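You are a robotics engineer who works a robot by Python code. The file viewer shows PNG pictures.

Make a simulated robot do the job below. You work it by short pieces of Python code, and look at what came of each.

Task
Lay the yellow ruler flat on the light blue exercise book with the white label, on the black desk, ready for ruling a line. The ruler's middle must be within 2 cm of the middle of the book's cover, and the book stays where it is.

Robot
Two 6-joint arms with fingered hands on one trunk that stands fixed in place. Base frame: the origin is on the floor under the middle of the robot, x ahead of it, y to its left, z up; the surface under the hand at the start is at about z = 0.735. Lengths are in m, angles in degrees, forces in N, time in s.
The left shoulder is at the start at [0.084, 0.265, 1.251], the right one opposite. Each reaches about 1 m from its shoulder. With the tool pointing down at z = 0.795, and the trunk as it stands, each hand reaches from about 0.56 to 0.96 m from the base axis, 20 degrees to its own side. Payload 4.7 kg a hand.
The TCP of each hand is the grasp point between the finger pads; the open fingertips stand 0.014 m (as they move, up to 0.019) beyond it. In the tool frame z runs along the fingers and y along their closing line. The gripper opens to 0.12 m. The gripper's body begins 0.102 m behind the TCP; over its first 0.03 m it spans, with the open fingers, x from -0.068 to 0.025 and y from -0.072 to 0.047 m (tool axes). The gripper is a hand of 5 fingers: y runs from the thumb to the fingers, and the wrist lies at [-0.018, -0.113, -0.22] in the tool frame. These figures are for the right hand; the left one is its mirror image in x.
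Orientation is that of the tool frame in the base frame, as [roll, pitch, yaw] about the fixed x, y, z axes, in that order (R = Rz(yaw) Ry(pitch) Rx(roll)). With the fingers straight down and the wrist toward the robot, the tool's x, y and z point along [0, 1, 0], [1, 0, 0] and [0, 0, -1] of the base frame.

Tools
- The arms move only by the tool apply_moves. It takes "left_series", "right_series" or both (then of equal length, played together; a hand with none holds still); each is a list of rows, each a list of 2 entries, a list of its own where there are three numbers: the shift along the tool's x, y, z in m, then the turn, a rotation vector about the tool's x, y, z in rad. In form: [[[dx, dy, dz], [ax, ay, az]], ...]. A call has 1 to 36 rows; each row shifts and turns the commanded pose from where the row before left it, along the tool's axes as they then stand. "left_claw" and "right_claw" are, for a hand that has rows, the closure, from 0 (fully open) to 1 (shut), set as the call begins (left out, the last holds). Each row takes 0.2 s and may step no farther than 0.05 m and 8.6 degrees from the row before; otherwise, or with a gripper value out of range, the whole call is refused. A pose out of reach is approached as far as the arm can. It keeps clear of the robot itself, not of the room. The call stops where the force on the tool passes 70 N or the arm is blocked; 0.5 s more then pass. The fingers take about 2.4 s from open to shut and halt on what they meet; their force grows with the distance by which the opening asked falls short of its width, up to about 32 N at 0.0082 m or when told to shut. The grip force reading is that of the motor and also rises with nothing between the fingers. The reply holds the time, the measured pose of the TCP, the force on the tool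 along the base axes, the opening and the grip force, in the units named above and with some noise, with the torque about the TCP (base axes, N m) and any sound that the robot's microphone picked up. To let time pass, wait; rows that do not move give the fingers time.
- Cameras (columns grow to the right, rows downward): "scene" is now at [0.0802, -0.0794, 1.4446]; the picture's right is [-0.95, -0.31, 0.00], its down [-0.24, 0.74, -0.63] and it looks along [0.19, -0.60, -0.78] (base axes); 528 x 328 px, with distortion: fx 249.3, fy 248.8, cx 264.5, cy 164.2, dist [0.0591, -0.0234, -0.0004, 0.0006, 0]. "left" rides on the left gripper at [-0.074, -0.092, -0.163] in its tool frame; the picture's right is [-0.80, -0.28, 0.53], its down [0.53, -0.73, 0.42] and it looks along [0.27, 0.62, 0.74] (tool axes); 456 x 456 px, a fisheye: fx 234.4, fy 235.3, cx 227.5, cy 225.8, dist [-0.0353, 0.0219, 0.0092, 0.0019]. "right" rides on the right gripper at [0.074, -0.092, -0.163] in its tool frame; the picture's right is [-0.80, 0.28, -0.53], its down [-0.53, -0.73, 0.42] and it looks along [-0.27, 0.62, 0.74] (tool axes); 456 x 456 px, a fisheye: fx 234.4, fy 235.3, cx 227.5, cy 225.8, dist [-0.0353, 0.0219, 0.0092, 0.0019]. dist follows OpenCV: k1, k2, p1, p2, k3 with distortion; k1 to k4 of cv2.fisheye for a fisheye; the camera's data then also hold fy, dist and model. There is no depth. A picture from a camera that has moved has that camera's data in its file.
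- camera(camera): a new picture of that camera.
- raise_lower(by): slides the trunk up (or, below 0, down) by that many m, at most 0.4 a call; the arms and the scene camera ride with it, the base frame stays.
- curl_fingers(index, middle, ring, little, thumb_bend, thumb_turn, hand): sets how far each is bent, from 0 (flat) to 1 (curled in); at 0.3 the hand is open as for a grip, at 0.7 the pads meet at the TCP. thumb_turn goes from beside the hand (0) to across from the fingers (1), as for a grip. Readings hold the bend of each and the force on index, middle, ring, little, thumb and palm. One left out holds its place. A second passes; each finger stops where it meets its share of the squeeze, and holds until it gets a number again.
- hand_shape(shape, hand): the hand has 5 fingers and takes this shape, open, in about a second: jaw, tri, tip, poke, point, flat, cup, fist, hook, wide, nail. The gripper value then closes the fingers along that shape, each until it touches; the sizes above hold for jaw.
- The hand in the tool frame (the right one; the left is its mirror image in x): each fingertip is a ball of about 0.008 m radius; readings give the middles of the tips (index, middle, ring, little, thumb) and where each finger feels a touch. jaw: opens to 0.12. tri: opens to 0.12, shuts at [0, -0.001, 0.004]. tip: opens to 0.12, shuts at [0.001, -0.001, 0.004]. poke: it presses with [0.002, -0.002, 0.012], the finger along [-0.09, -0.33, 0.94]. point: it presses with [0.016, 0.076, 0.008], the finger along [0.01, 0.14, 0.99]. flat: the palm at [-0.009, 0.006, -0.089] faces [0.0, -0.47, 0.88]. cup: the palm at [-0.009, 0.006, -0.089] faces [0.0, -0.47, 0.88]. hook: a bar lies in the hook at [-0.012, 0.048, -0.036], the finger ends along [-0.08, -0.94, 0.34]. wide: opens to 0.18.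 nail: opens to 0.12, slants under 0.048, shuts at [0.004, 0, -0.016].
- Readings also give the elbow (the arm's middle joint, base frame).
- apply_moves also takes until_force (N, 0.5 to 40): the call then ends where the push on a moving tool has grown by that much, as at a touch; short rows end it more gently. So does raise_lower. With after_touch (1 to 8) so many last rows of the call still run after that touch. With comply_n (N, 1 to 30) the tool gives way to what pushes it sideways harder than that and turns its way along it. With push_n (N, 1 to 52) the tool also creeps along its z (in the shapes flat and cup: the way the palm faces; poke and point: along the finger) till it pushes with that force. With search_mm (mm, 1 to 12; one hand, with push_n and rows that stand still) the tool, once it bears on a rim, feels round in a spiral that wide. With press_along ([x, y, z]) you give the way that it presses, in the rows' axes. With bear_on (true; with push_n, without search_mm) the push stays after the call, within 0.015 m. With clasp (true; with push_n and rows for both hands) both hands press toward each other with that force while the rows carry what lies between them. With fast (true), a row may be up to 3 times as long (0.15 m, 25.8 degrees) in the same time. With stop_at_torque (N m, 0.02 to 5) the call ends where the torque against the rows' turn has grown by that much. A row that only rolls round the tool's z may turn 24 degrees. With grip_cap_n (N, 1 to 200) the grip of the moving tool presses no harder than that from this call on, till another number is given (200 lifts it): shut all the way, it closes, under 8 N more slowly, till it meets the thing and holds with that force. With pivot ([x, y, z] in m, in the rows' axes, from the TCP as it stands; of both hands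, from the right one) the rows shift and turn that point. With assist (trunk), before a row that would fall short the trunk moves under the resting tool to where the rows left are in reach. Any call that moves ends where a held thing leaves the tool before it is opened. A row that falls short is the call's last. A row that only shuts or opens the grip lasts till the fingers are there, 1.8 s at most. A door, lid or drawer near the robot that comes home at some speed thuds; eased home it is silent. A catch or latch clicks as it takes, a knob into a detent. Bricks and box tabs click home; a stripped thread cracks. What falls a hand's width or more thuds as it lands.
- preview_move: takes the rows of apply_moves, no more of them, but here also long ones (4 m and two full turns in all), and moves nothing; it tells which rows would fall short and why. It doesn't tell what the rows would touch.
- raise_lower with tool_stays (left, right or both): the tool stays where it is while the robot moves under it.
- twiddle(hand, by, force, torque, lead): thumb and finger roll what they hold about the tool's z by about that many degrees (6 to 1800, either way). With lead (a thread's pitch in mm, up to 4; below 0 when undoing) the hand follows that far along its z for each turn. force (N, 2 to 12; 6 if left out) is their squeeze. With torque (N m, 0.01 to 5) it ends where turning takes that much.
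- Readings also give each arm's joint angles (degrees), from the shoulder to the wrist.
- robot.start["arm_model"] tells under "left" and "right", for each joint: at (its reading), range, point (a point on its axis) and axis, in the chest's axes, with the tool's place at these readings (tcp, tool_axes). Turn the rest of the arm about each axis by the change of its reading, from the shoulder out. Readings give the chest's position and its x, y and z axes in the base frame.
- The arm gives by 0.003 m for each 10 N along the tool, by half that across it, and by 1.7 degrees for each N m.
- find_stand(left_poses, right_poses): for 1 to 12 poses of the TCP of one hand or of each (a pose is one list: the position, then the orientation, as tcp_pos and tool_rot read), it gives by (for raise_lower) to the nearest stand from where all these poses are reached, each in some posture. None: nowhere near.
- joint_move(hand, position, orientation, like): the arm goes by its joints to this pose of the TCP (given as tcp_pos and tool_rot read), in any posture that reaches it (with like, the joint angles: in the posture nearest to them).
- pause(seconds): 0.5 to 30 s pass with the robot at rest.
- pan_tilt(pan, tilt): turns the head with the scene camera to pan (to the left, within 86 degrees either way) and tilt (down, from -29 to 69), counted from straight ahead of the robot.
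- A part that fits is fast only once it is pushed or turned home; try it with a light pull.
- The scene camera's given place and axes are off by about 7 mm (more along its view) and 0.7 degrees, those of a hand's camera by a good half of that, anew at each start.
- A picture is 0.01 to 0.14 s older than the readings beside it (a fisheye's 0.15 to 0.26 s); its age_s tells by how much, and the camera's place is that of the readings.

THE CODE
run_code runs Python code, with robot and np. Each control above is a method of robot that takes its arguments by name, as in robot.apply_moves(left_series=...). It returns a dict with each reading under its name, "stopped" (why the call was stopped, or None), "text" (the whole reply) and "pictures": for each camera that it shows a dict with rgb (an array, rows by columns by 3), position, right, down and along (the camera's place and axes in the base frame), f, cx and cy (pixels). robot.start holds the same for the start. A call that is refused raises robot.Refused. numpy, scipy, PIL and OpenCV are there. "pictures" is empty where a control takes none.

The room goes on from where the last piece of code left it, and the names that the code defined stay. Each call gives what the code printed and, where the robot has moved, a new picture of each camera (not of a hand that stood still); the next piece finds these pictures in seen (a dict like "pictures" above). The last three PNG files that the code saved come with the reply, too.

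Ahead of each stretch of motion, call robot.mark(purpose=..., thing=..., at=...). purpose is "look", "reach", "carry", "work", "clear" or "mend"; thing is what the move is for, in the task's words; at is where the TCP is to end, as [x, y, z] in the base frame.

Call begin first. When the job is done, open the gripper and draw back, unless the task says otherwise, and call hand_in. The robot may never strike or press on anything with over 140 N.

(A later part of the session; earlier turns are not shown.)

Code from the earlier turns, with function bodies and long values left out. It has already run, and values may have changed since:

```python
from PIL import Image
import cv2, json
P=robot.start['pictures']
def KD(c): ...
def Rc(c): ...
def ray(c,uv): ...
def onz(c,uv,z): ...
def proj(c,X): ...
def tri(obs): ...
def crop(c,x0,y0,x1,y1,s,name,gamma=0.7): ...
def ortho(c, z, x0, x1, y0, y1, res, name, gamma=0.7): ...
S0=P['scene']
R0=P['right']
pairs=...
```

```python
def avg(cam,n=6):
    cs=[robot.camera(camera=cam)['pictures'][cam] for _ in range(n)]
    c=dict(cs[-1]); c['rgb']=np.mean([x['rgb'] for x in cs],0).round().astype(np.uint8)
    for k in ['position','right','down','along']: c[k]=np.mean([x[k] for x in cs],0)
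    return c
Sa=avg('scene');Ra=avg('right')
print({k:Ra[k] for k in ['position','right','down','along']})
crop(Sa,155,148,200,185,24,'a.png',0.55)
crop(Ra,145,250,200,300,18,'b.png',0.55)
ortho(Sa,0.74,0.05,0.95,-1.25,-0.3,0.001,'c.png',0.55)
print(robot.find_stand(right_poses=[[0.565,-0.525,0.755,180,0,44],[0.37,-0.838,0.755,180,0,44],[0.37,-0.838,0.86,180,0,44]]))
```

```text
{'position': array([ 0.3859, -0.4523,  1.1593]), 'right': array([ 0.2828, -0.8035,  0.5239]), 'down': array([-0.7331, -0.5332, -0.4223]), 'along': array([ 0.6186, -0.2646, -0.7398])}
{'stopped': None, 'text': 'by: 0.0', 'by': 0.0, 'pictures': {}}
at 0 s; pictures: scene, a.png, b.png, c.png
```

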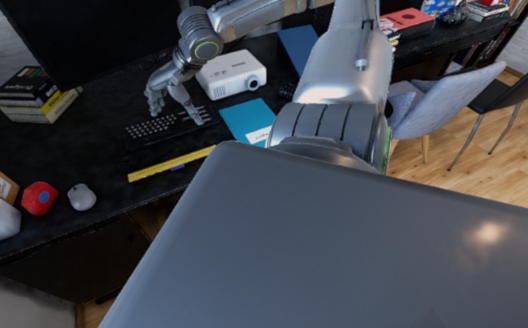

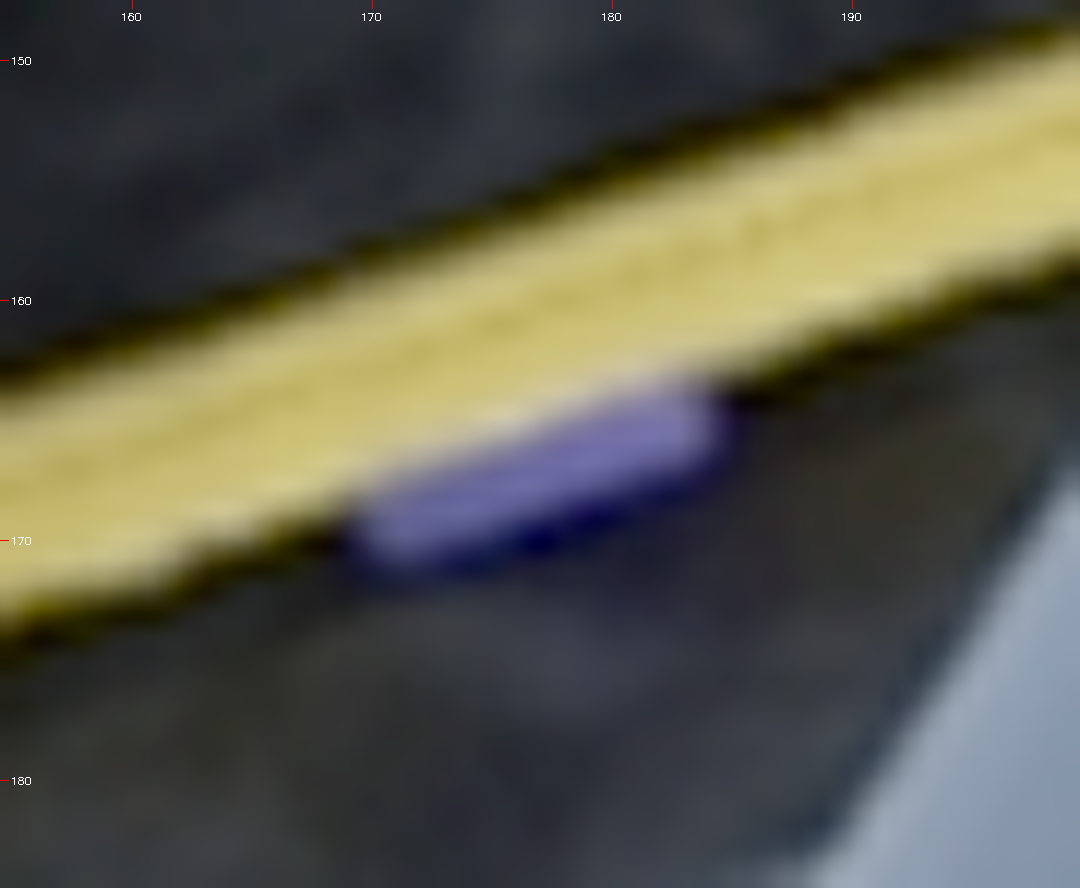

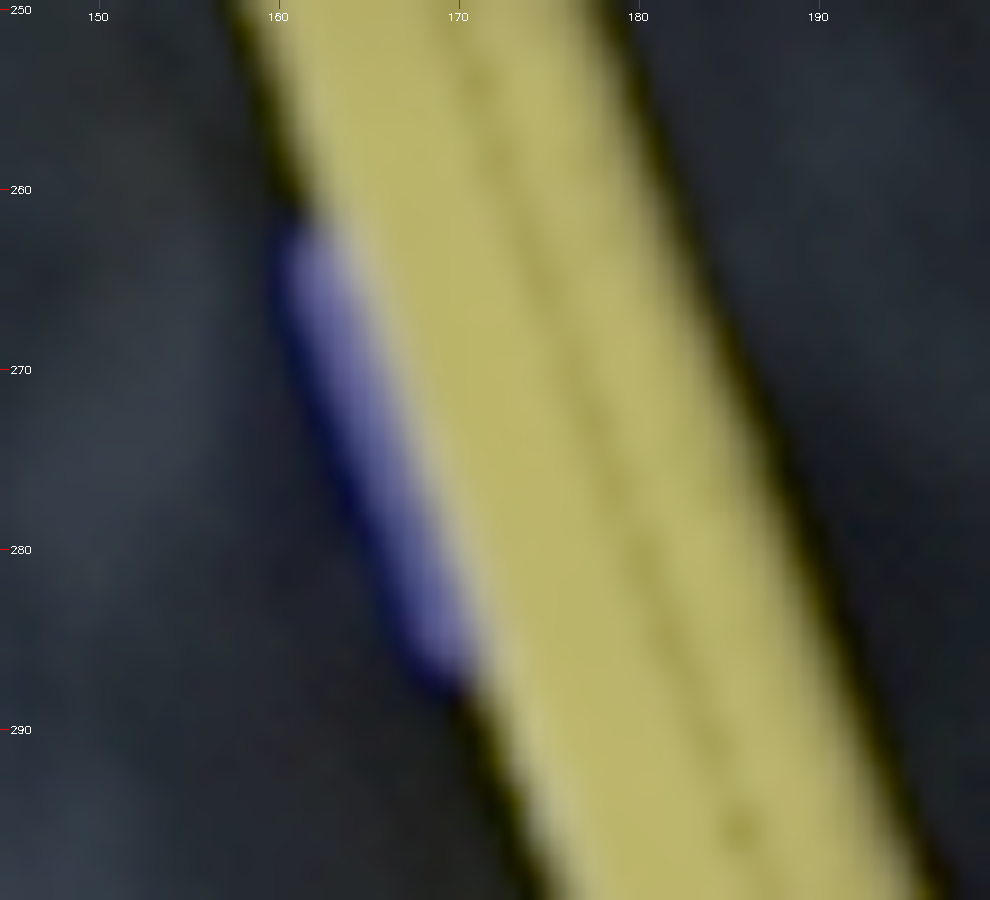

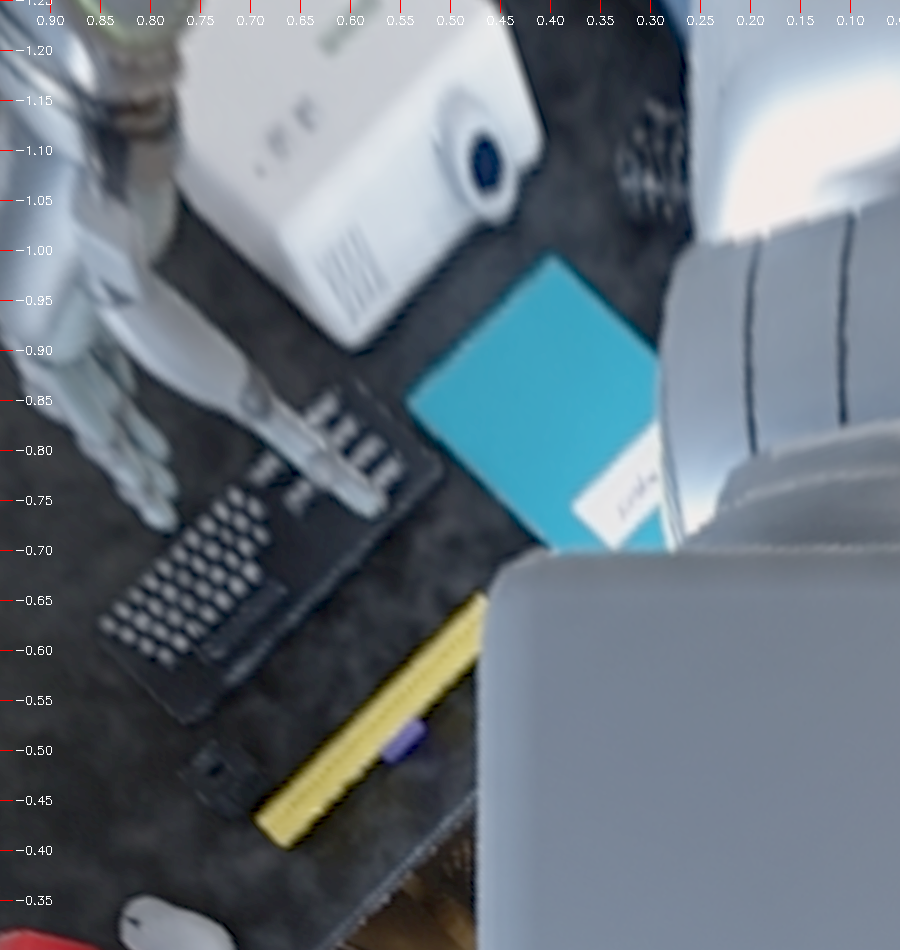

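```python
from scipy.spatial.transform import Rotation as Rot, Slerp
def RT(rpy): return Rot.from_euler('xyz',rpy,degrees=True)
last=robot.start
def pose(r=None):
    r=r or last
    return np.array(r['right_tcp_pos'],float),RT(r['right_tool_rot'])
def rows_from(p0,r0,ps,rs):
    rows=[];p,r=p0,r0
    for q,s in zip(ps,rs):
        rows.append([r.inv().apply(q-p).tolist(),(r.inv()*s).as_rotvec().tolist()]);p,r=q,s
    return rows
def ease(n):
    t=np.arange(1,n+1)/n; return 0.5*t+0.5*(0.5-0.5*np.cos(np.pi*t))
def line(p1,rpy,n,start=None):
    p0,r0=start or pose(); s=ease(n); r1=RT(rpy)
    sl=Slerp([0,1],Rot.concatenate([r0,r1]))
    return rows_from(p0,r0,[p0+(np.array(p1)-p0)*k for k in s],[sl(min(k,1)) for k in s])
def show(r):
    print({k:v for k,v in r.items() if k.startswith('right') or k in('stopped','clock','sound')})
tgt=[0.566,-0.526,0.835]
rows=line(tgt,[180,0,44],9)
pv=robot.preview_move(right_series=rows); print(pv['text'])
robot.mark(purpose='reach',thing='yellow ruler',at=tgt)
last=robot.hand_shape(shape='tri',hand='right'); show(last)
last=robot.apply_moves(right_series=line(tgt,[180,0,44],9),right_claw=0.42); print(last['text'])
```

```text
every row is in reach
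right fingertips at the last pose, as now bent (base frame): [[0.616, -0.569, 0.834], [0.602, -0.583, 0.833], [0.588, -0.598, 0.838], [0.574, -0.609, 0.86], [0.516, -0.476, 0.835]]
{'stopped': None, 'clock': 0.9, 'right_tcp_pos': [0.4761, -0.5254, 0.9951], 'right_tool_rot': [-179.8, 0.0, 89.9], 'right_ft_force': [0.0, -0.1, 0.8], 'right_torque': [0.0, -0.01, -0.05], 'right_grip_width': 0.1185, 'right_finger_force': 0.1, 'right_shape': 'tri', 'right_bend': [0.31, 0.3, 0.94, 0.92, 0.31, 0.97], 'right_finger forces': [0.0, 0.1, 0.0, 0.1, 0.0, 0.1], 'right_fingertips': [[0.0095, 0.0683, 0.004], [-0.0115, 0.0675, 0.0053], [-0.0305, -0.0075, -0.0624], [-0.0443, -0.0104, -0.0661], [0.0003, -0.0697, 0.0024]], 'right_joint angles': [-13.8, 99.4, 0.0, 126.9, 61.6, -45.2, 49.0], 'right_elbow': [0.0823, -0.69, 1.31]}
clock: 4.1
left_tcp_pos: [0.7282, 0.2649, 0.9346]
left_tool_rot: [-179.9, 0.0, 90.0]
left_ft_force: [0.4, 0.6, -0.3]
left_torque: [-0.01, 0.03, 0.03]
left_grip_width: 0.1196
left_finger_force: 0.0
left_shape: jaw
left_bend: [0.3, 0.3, 0.3, 0.3, 0.3, 0.97]
left_finger forces: [0.0, 0.1, 0.1, 0.0, 0.1, 0.0]
left_fingertips: [[-0.0068, 0.0678, 0.0039], [0.013, 0.0686, 0.005], [0.033, 0.069, -0.0001], [0.0509, 0.067, -0.022], [-0.0007, -0.0695, 0.0022]]
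left_joint angles: [37.8, 15.7, 0.0, 100.8, 12.3, -100.0, 12.7]
left_elbow: [0.3706, 0.3458, 0.9425]
right_tcp_pos: [0.5638, -0.5255, 0.8378]
right_tool_rot: [179.9, -0.3, 44.2]
right_ft_force: [0.3, -0.3, 0.5]
right_torque: [0.01, 0.02, -0.01]
right_grip_width: 0.0689
right_finger_force: 0.1
right_shape: tri
right_bend: [0.47, 0.47, 0.95, 0.96, 0.47, 1.0]
right_finger forces: [0.1, 0.1, 0.0, 0.0, 0.0, 0.1]
right_fingertips: [[0.0097, 0.0424, 0.0049], [-0.01, 0.0427, 0.0052], [-0.0297, -0.0078, -0.0656], [-0.0437, -0.0097, -0.0734], [-0.0002, -0.0448, 0.0037]]
right_joint angles: [10.4, 39.9, 0.0, 113.6, 11.9, -98.2, 55.3]
right_elbow: [0.1779, -0.5357, 0.9336]
right joints allow a turn about the tool's z of: [20.0, -150.0]
trunk travel left (down, up): [-0.723, 0.217]
chest position: [0.0045, -0.0014, 1.2465]
chest axes: [[1.0, 0.0, -0.0038], [0.0, 1.0, 0.001], [0.0038, -0.001, 1.0]]
head pan, tilt: [-71.9, 50.9]
at 4 s; pictures: scene, right
```

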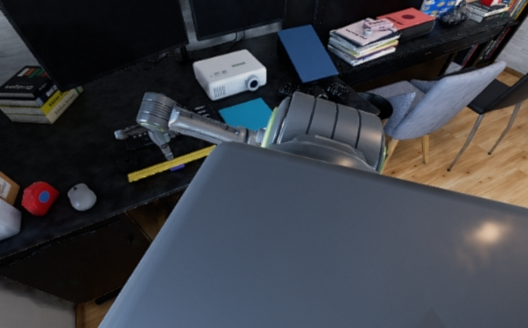

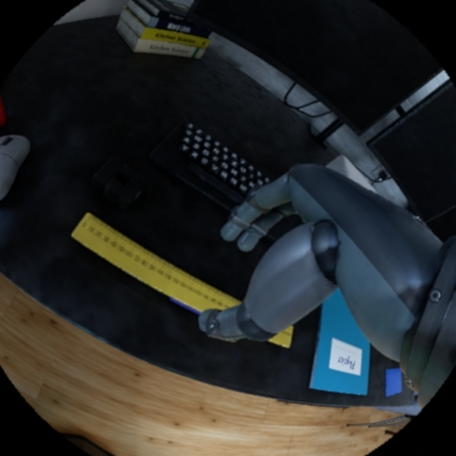

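```python
R1=avg('right'); S1=avg('scene')
print({k:R1[k] for k in ['position','right','down','along']})
crop(R1,60,195,230,335,8,'a.png',0.6)
crop(R1,255,280,425,420,8,'b.png',0.6)
ortho(R1,0.755,0.1,0.8,-0.95,-0.35,0.0006,'c.png',0.6)
```

```text
{'position': array([ 0.5523, -0.4083,  1.0013]), 'right': array([-0.3838, -0.7615,  0.5222]), 'down': array([-0.8908,  0.1564, -0.4266]), 'along': array([ 0.2433, -0.6289, -0.7384])}
at 4 s; pictures: a.png, b.png, c.png
```

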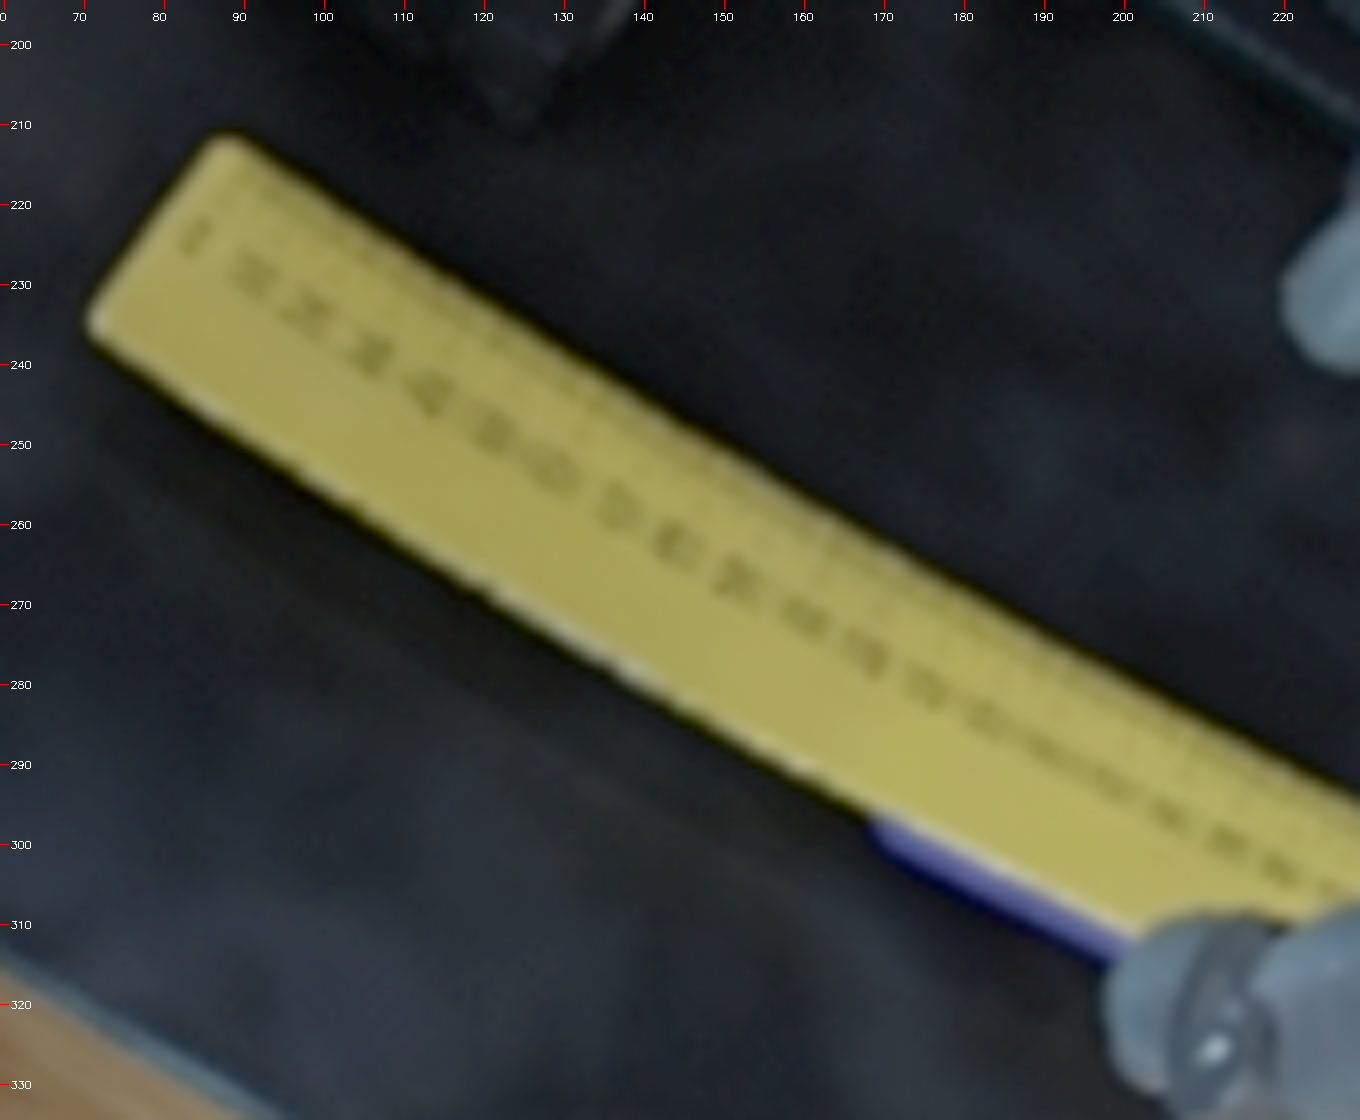

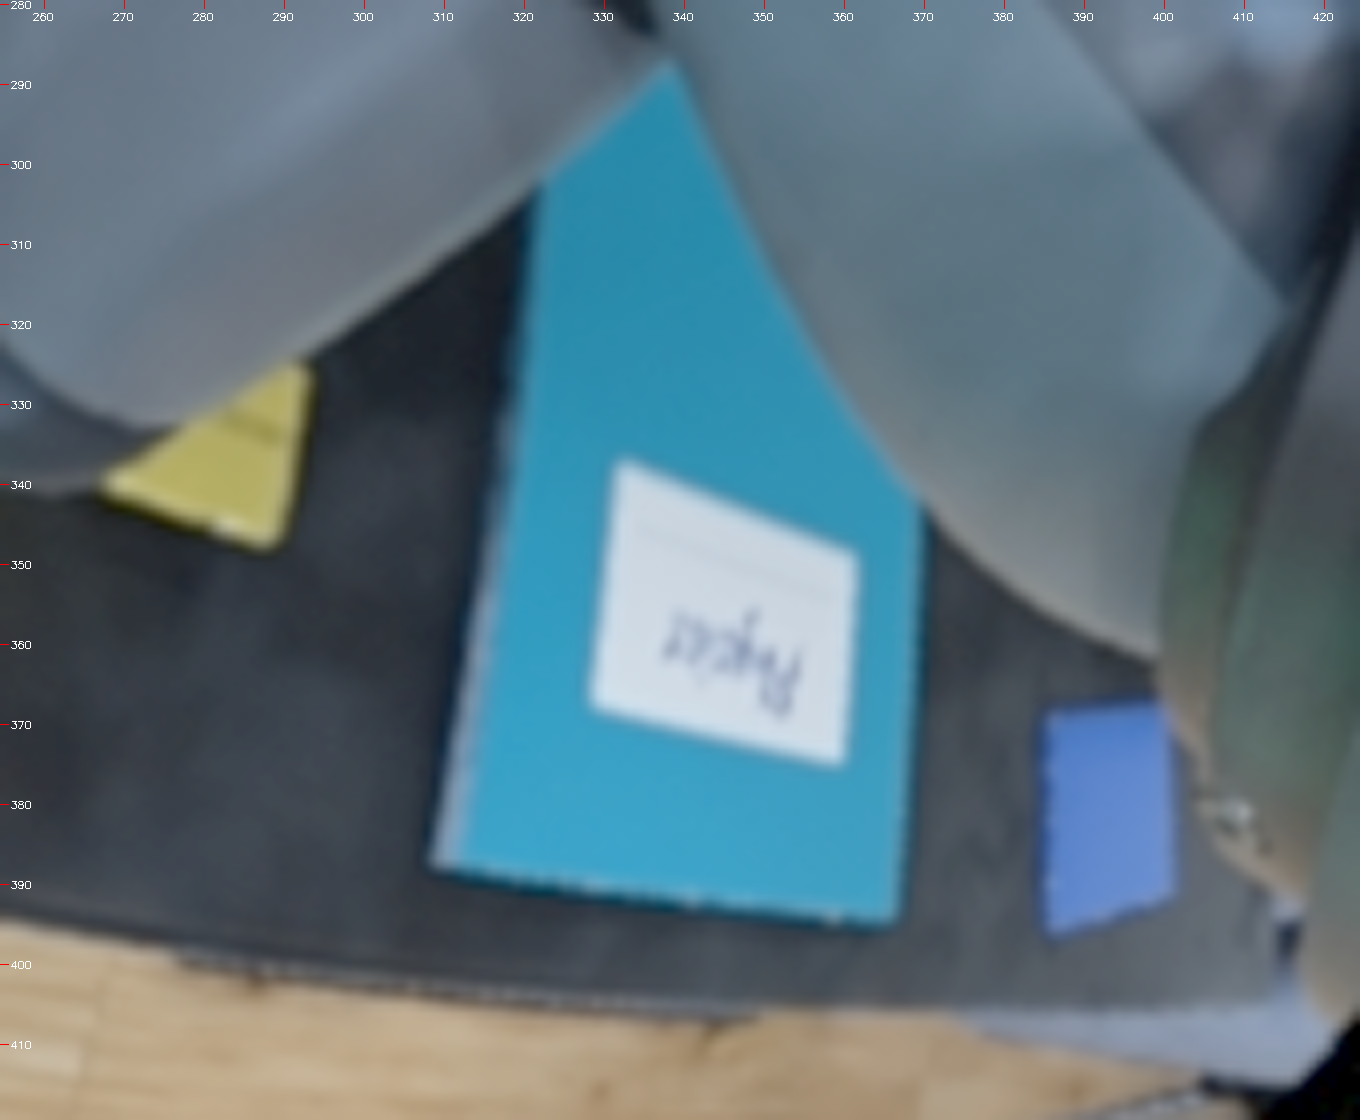

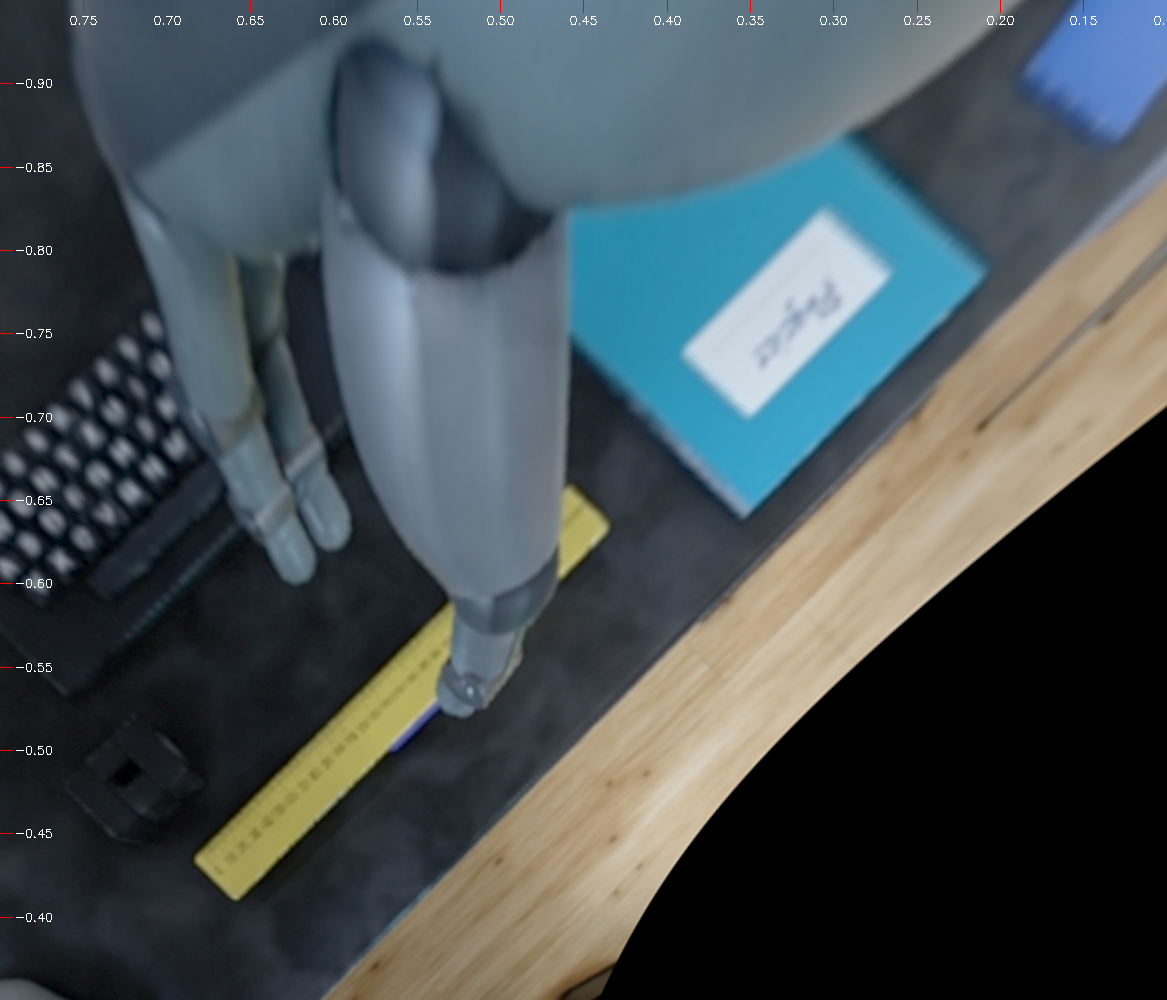

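```python
obs={'ruler +x far':[(Ra,(160.3,196.7)),(R1,(87.2,210.3)),(Sa,(126.3,173.3))],
'ruler +x near':[(Ra,(144,198.5)),(R1,(69.8,235.3)),(Sa,(129,182.7))],
'label far +x':[(Ra,(240.3,393.3)),(R1,(331.5,336.3)),(Sa,(244.3,133.8))],
'label near +x':[(Ra,(216.7,408.7)),(R1,(328,368)),(Sa,(251,144))],
'label far -x':[(Ra,(261.8,436.3)),(R1,(362,348.5))],
'label near -x':[(Ra,(241.2,453.2)),(R1,(360.2,375.5))],
'book near +x':[(Ra,(189.8,401.8)),(R1,(311.5,388))],
'purple +x':[(Ra,(160.3,262.3)),(R1,(168.3,300))]}
for k,o in obs.items():
    X,e=tri(o[:2]); print(k,X.round(4),e)
p,r=pose()
for t in last['right_fingertips']: print(t,proj(R1,p+r.apply(t)).round(1))
p0,r0=pose(robot.start)
for t in robot.start['right_fingertips']: print(t,proj(Ra,p0+r0.apply(t)).round(1))
def drawtips(c,rd,x0,y0,x1,y1,s,name):
    im=c['rgb'][y0:y1,x0:x1]; im=((im/255.)**0.6*255).astype(np.uint8); im=cv2.resize(im,None,fx=s,fy=s,interpolation=cv2.INTER_CUBIC)
    p,r=pose(rd)
    for t in rd['right_fingertips']:
        X=p+r.apply(t); d=X-c['position']; d/=np.linalg.norm(d)
        a=np.cross(d,[0,0,1.]);a/=np.linalg.norm(a);b=np.cross(d,a)
        th=np.linspace(0,2*np.pi,40)
        uv=proj(c,X+0.008*(np.outer(np.cos(th),a)+np.outer(np.sin(th),b)))
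        cv2.polylines(im,[((uv-[x0,y0]+.5)*s).astype(np.int32)],True,(255,0,0),1)
    Image.fromarray(im).save(name)
drawtips(R1,last,180,190,290,350,7,'a.png')
drawtips(Ra,robot.start,170,180,300,375,6,'b.png')
```

```text
ruler +x far [ 0.677  -0.4328  0.77  ] [array([ 0.2, -0. ]), array([-0.2,  0.2])]
ruler +x near [ 0.6519 -0.4082  0.7694] [array([0.6, 0.1]), array([-0.9,  0.8])]
label far +x [ 0.3836 -0.7589  0.7403] [array([-0.,  0.]), array([ 0., -0.])]
label near +x [ 0.3393 -0.7153  0.7409] [array([-0.1,  0. ]), array([ 0.1, -0.1])]
label far -x [ 0.2929 -0.8505  0.7412] [array([-0.1,  0. ]), array([ 0. , -0.1])]
label near -x [ 0.2488 -0.8066  0.7422] [array([-0.4,  0.1]), array([ 0.2, -0.3])]
book near +x [ 0.3398 -0.6546  0.7444] [array([ 0.2, -0. ]), array([-0.1,  0.2])]
purple +x [ 0.5638 -0.5001  0.7476] [array([ 0.3, -0. ]), array([-0.3,  0.4])]
[0.0097, 0.0424, 0.0049] [228.5 233.1]
[-0.01, 0.0427, 0.0052] [244.4 243.5]
[-0.0297, -0.0078, -0.0656] [308.1 276.7]
[-0.0437, -0.0097, -0.0734] [328.4 284. ]
[-0.0002, -0.0448, 0.0037] [208.6 322.5]
[0.0073, 0.0684, 0.0031] [237.1 215.6]
[-0.0127, 0.0675, 0.0051] [250.9 227.5]
[-0.0326, 0.0687, 0.001] [267.7 234.9]
[-0.0505, 0.0671, -0.022] [294.2 236.2]
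[-0.0003, -0.0695, 0.0032] [196.9 352.4]
at 4 s; pictures: a.png, b.png
```

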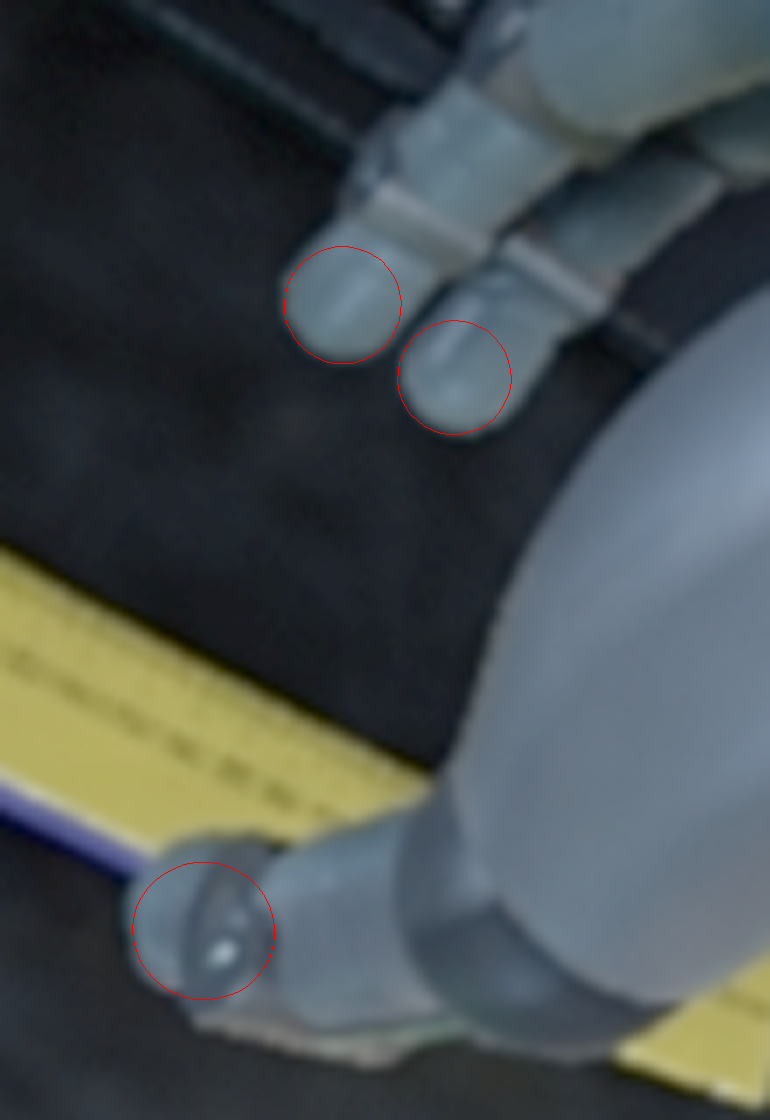

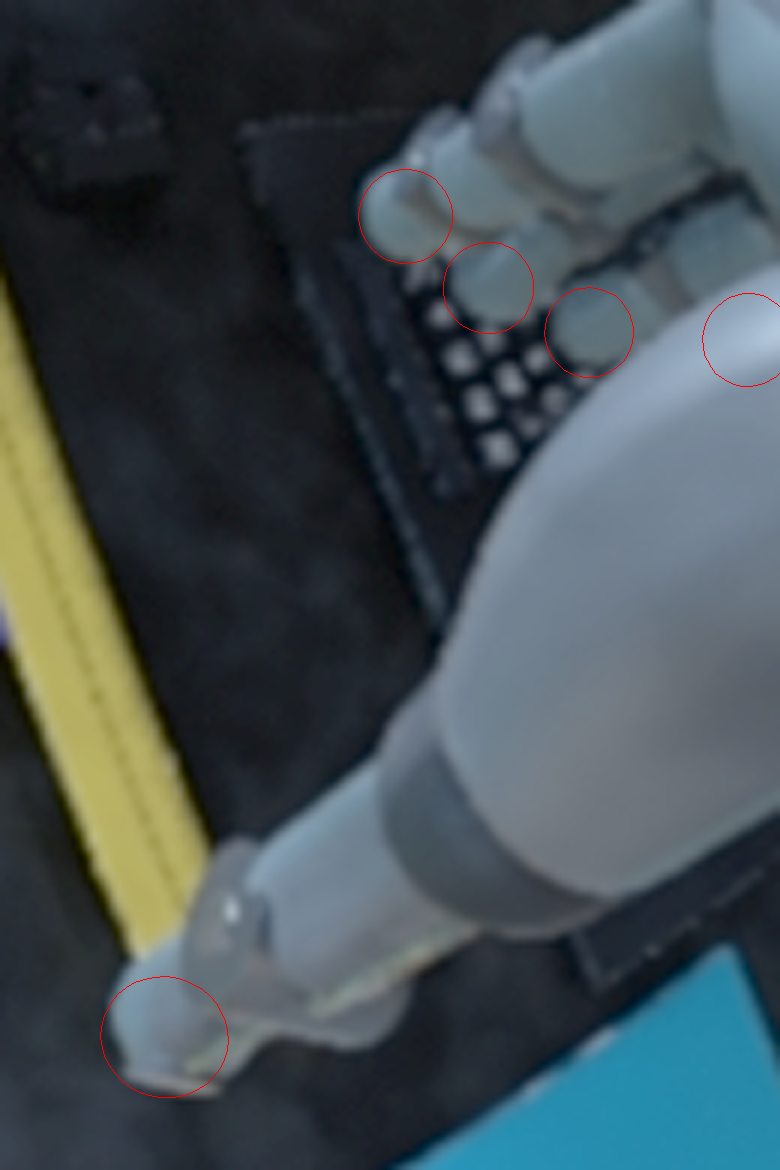

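```python
from scipy.optimize import least_squares
from scipy.ndimage import map_coordinates
rd1=last
def edge_pts(c,A,B,chan,n=30,w=3.5,t0=0.06,t1=0.94,inside=None,ok=None):
    # sub-pixel edge along projected 3D segment A-B; chan: float image, high inside
    out=[]
    for t in np.linspace(t0,t1,n):
        X=A+(B-A)*t; u=proj(c,X); d=proj(c,X+(B-A)*1e-3)-u; d/=np.linalg.norm(d); nrm=np.array([-d[1],d[0]])
        if np.dot(proj(c,X+(inside-X)*0.02)-u,nrm)>0: nrm=-nrm
        s=np.linspace(-w,w,57); pts=u+np.outer(s,nrm)
        if pts.min()<2 or pts[:,0].max()>c['rgb'].shape[1]-3 or pts[:,1].max()>c['rgb'].shape[0]-3: continue
        v=map_coordinates(chan,[pts[:,1],pts[:,0]],order=3)
        if ok is not None and not ok(c,pts[0],pts[-1]+nrm*1.5): continue
        g=-np.gradient(v); i=np.argmax(g)
        if i<4 or i>52: continue
        lo=max(i-8,0);hi=min(i+9,57); ww=np.clip(g[lo:hi]-0.5*g[i],0,None)
        out.append(u+nrm*(ww@s[lo:hi])/ww.sum())
    return np.array(out).reshape(-1,2)
def px(c,u): 
    return c['rgb'][int(np.clip(round(u[1]),0,c['rgb'].shape[0]-1)),int(np.clip(round(u[0]),0,c['rgb'].shape[1]-1))].astype(float)
def isy(v): return v[0]>90 and v[1]>90 and v[2]<0.7*v[1]
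def isb(v): return v[2]>80 and v[0]<0.45*v[2] and v[1]>0.6*v[2]
oky=lambda c,a,b: isy(px(c,a)) and px(c,b).max()<45
okb=lambda c,a,b: isb(px(c,a)) and px(c,b).max()<60
def rect(q):
    cx,cy,cz,yaw,pit,rol,L,W=q; R=Rot.from_euler('ZYX',[yaw,pit,rol],degrees=True)
    return np.array([cx,cy,cz])+R.apply(np.array([[L/2,W/2,0],[L/2,-W/2,0],[-L/2,-W/2,0],[-L/2,W/2,0]]))
def gray(c): return c['rgb'].astype(float)@[0.3,0.59,0.11]
def rect_edges(c,q,ok,w=3.5):
    C=rect(q); return [edge_pts(c,C[i],C[(i+1)%4],gray(c),n=(40 if i%2 else (6 if q[7]<0.1 else 30)),w=w,t0=(0.03 if i%2 else 0.2),t1=(0.97 if i%2 else 0.8),inside=C.mean(0),ok=ok) for i in range(4)]
def eres(c,q,E):
    C=rect(q); res=[]
    for i in range(4):
        if len(E[i])==0: continue
        n=np.cross(C[i]-c['position'],C[(i+1)%4]-c['position']); n/=np.linalg.norm(n)
        res+=list(ray(c,E[i])@n*c['f'])
    return np.array(res)
# per-view first guesses
def guess_ruler(c,z,far,near):
    a=onz(c,far,z);b=onz(c,near,z);m=(a+b)/2; u=np.array([np.cos(np.radians(44.8)),np.sin(np.radians(44.8)),0])
    return m,u
views={'R0':Ra,'R1':R1,'S':Sa}
Er={};Eb={}
for k,c,z,far,near,yw,L in [('R0',Ra,0.765,(160.3,196.7),(144,198.5),44.6,0.305),('R1',R1,0.765,(87.2,210.3),(69.8,235.3),44.8,0.305),('S',Sa,0.765,(126.3,173.3),(129,182.7),43.5,0.305)]:
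    m,u=guess_ruler(c,z,far,near); u=np.array([np.cos(np.radians(yw)),np.sin(np.radians(yw)),0])
    q=np.r_[m-u*L/2,yw,0,0,L,0.035]
    for it in range(3):
        E=rect_edges(c,q,oky,w=4.5 if it==0 and k!='S' else 3)
        f=lambda x: np.r_[eres(c,[x[0],x[1],z,x[2],0,0,x[3],x[4]],E),(x[3]-L)*20]
        s=least_squares(f,[q[0],q[1],q[3],q[6],q[7]],loss='soft_l1',f_scale=0.3); x=s.x; q=np.array([x[0],x[1],z,x[2],0,0,x[3],x[4]])
    Er[k]=E; print('ruler',k,q.round(4),[len(e) for e in E],np.std(s.fun).round(2))
for k,c,cx,cy in [('R0',Ra,0.371,-0.836),('R1',R1,0.371,-0.836),('S',Sa,0.367,-0.82)]:
    z=0.741;q=np.array([cx,cy,z,-44.3,0,0,0.297,0.212])
    for it in range(3):
        E=rect_edges(c,q,okb,w=4)
        f=lambda x: np.r_[eres(c,[x[0],x[1],z,x[2],0,0,x[3],x[4]],E),(x[3]-.297)*20,(x[4]-.21)*20]
        s=least_squares(f,[q[0],q[1],q[3],q[6],q[7]],loss='soft_l1',f_scale=0.3); x=s.x; q=np.array([x[0],x[1],z,x[2],0,0,x[3],x[4]])
    Eb[k]=E; print('book',k,q.round(4),[len(e) for e in E],np.std(s.fun).round(2))
for k,c in views.items():
    im=cv2.resize(c['rgb'],None,fx=3,fy=3,interpolation=cv2.INTER_CUBIC)
    for E in Er[k]+Eb[k]:
        for u in E: cv2.circle(im,tuple(((u+.5)*3).astype(int).tolist()),1,(255,0,0),-1)
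    Image.fromarray(im).save(f'e_{k}.png')
```

```text
ruler R0 [ 5.58100e-01 -5.28100e-01  7.65000e-01  4.52212e+01  0.00000e+00
  0.00000e+00  3.05000e-01  3.57000e-02] [6, 35, 0, 37] 0.16
ruler R1 [ 5.58700e-01 -5.29200e-01  7.65000e-01  4.49167e+01  0.00000e+00
  0.00000e+00  3.05300e-01  3.45000e-02] [6, 23, 6, 25] 0.11
ruler S [ 5.51000e-01 -5.12300e-01  7.65000e-01  4.50634e+01  0.00000e+00
  0.00000e+00  3.05000e-01  3.62000e-02] [6, 39, 0, 32] 0.09
book R0 [  0.37    -0.8355   0.741  -44.5057   0.       0.       0.2985   0.2143] [30, 27, 20, 40] 0.18
book R1 [  0.3704  -0.8348   0.741  -45.2097   0.       0.       0.297    0.2159] [0, 15, 30, 20] 0.51
book S [  0.3657  -0.8155   0.741  -44.7113   0.       0.       0.297    0.2098] [30, 19, 0, 25] 0.1
at 4 s; pictures: e_R0.png, e_R1.png, e_S.png
```

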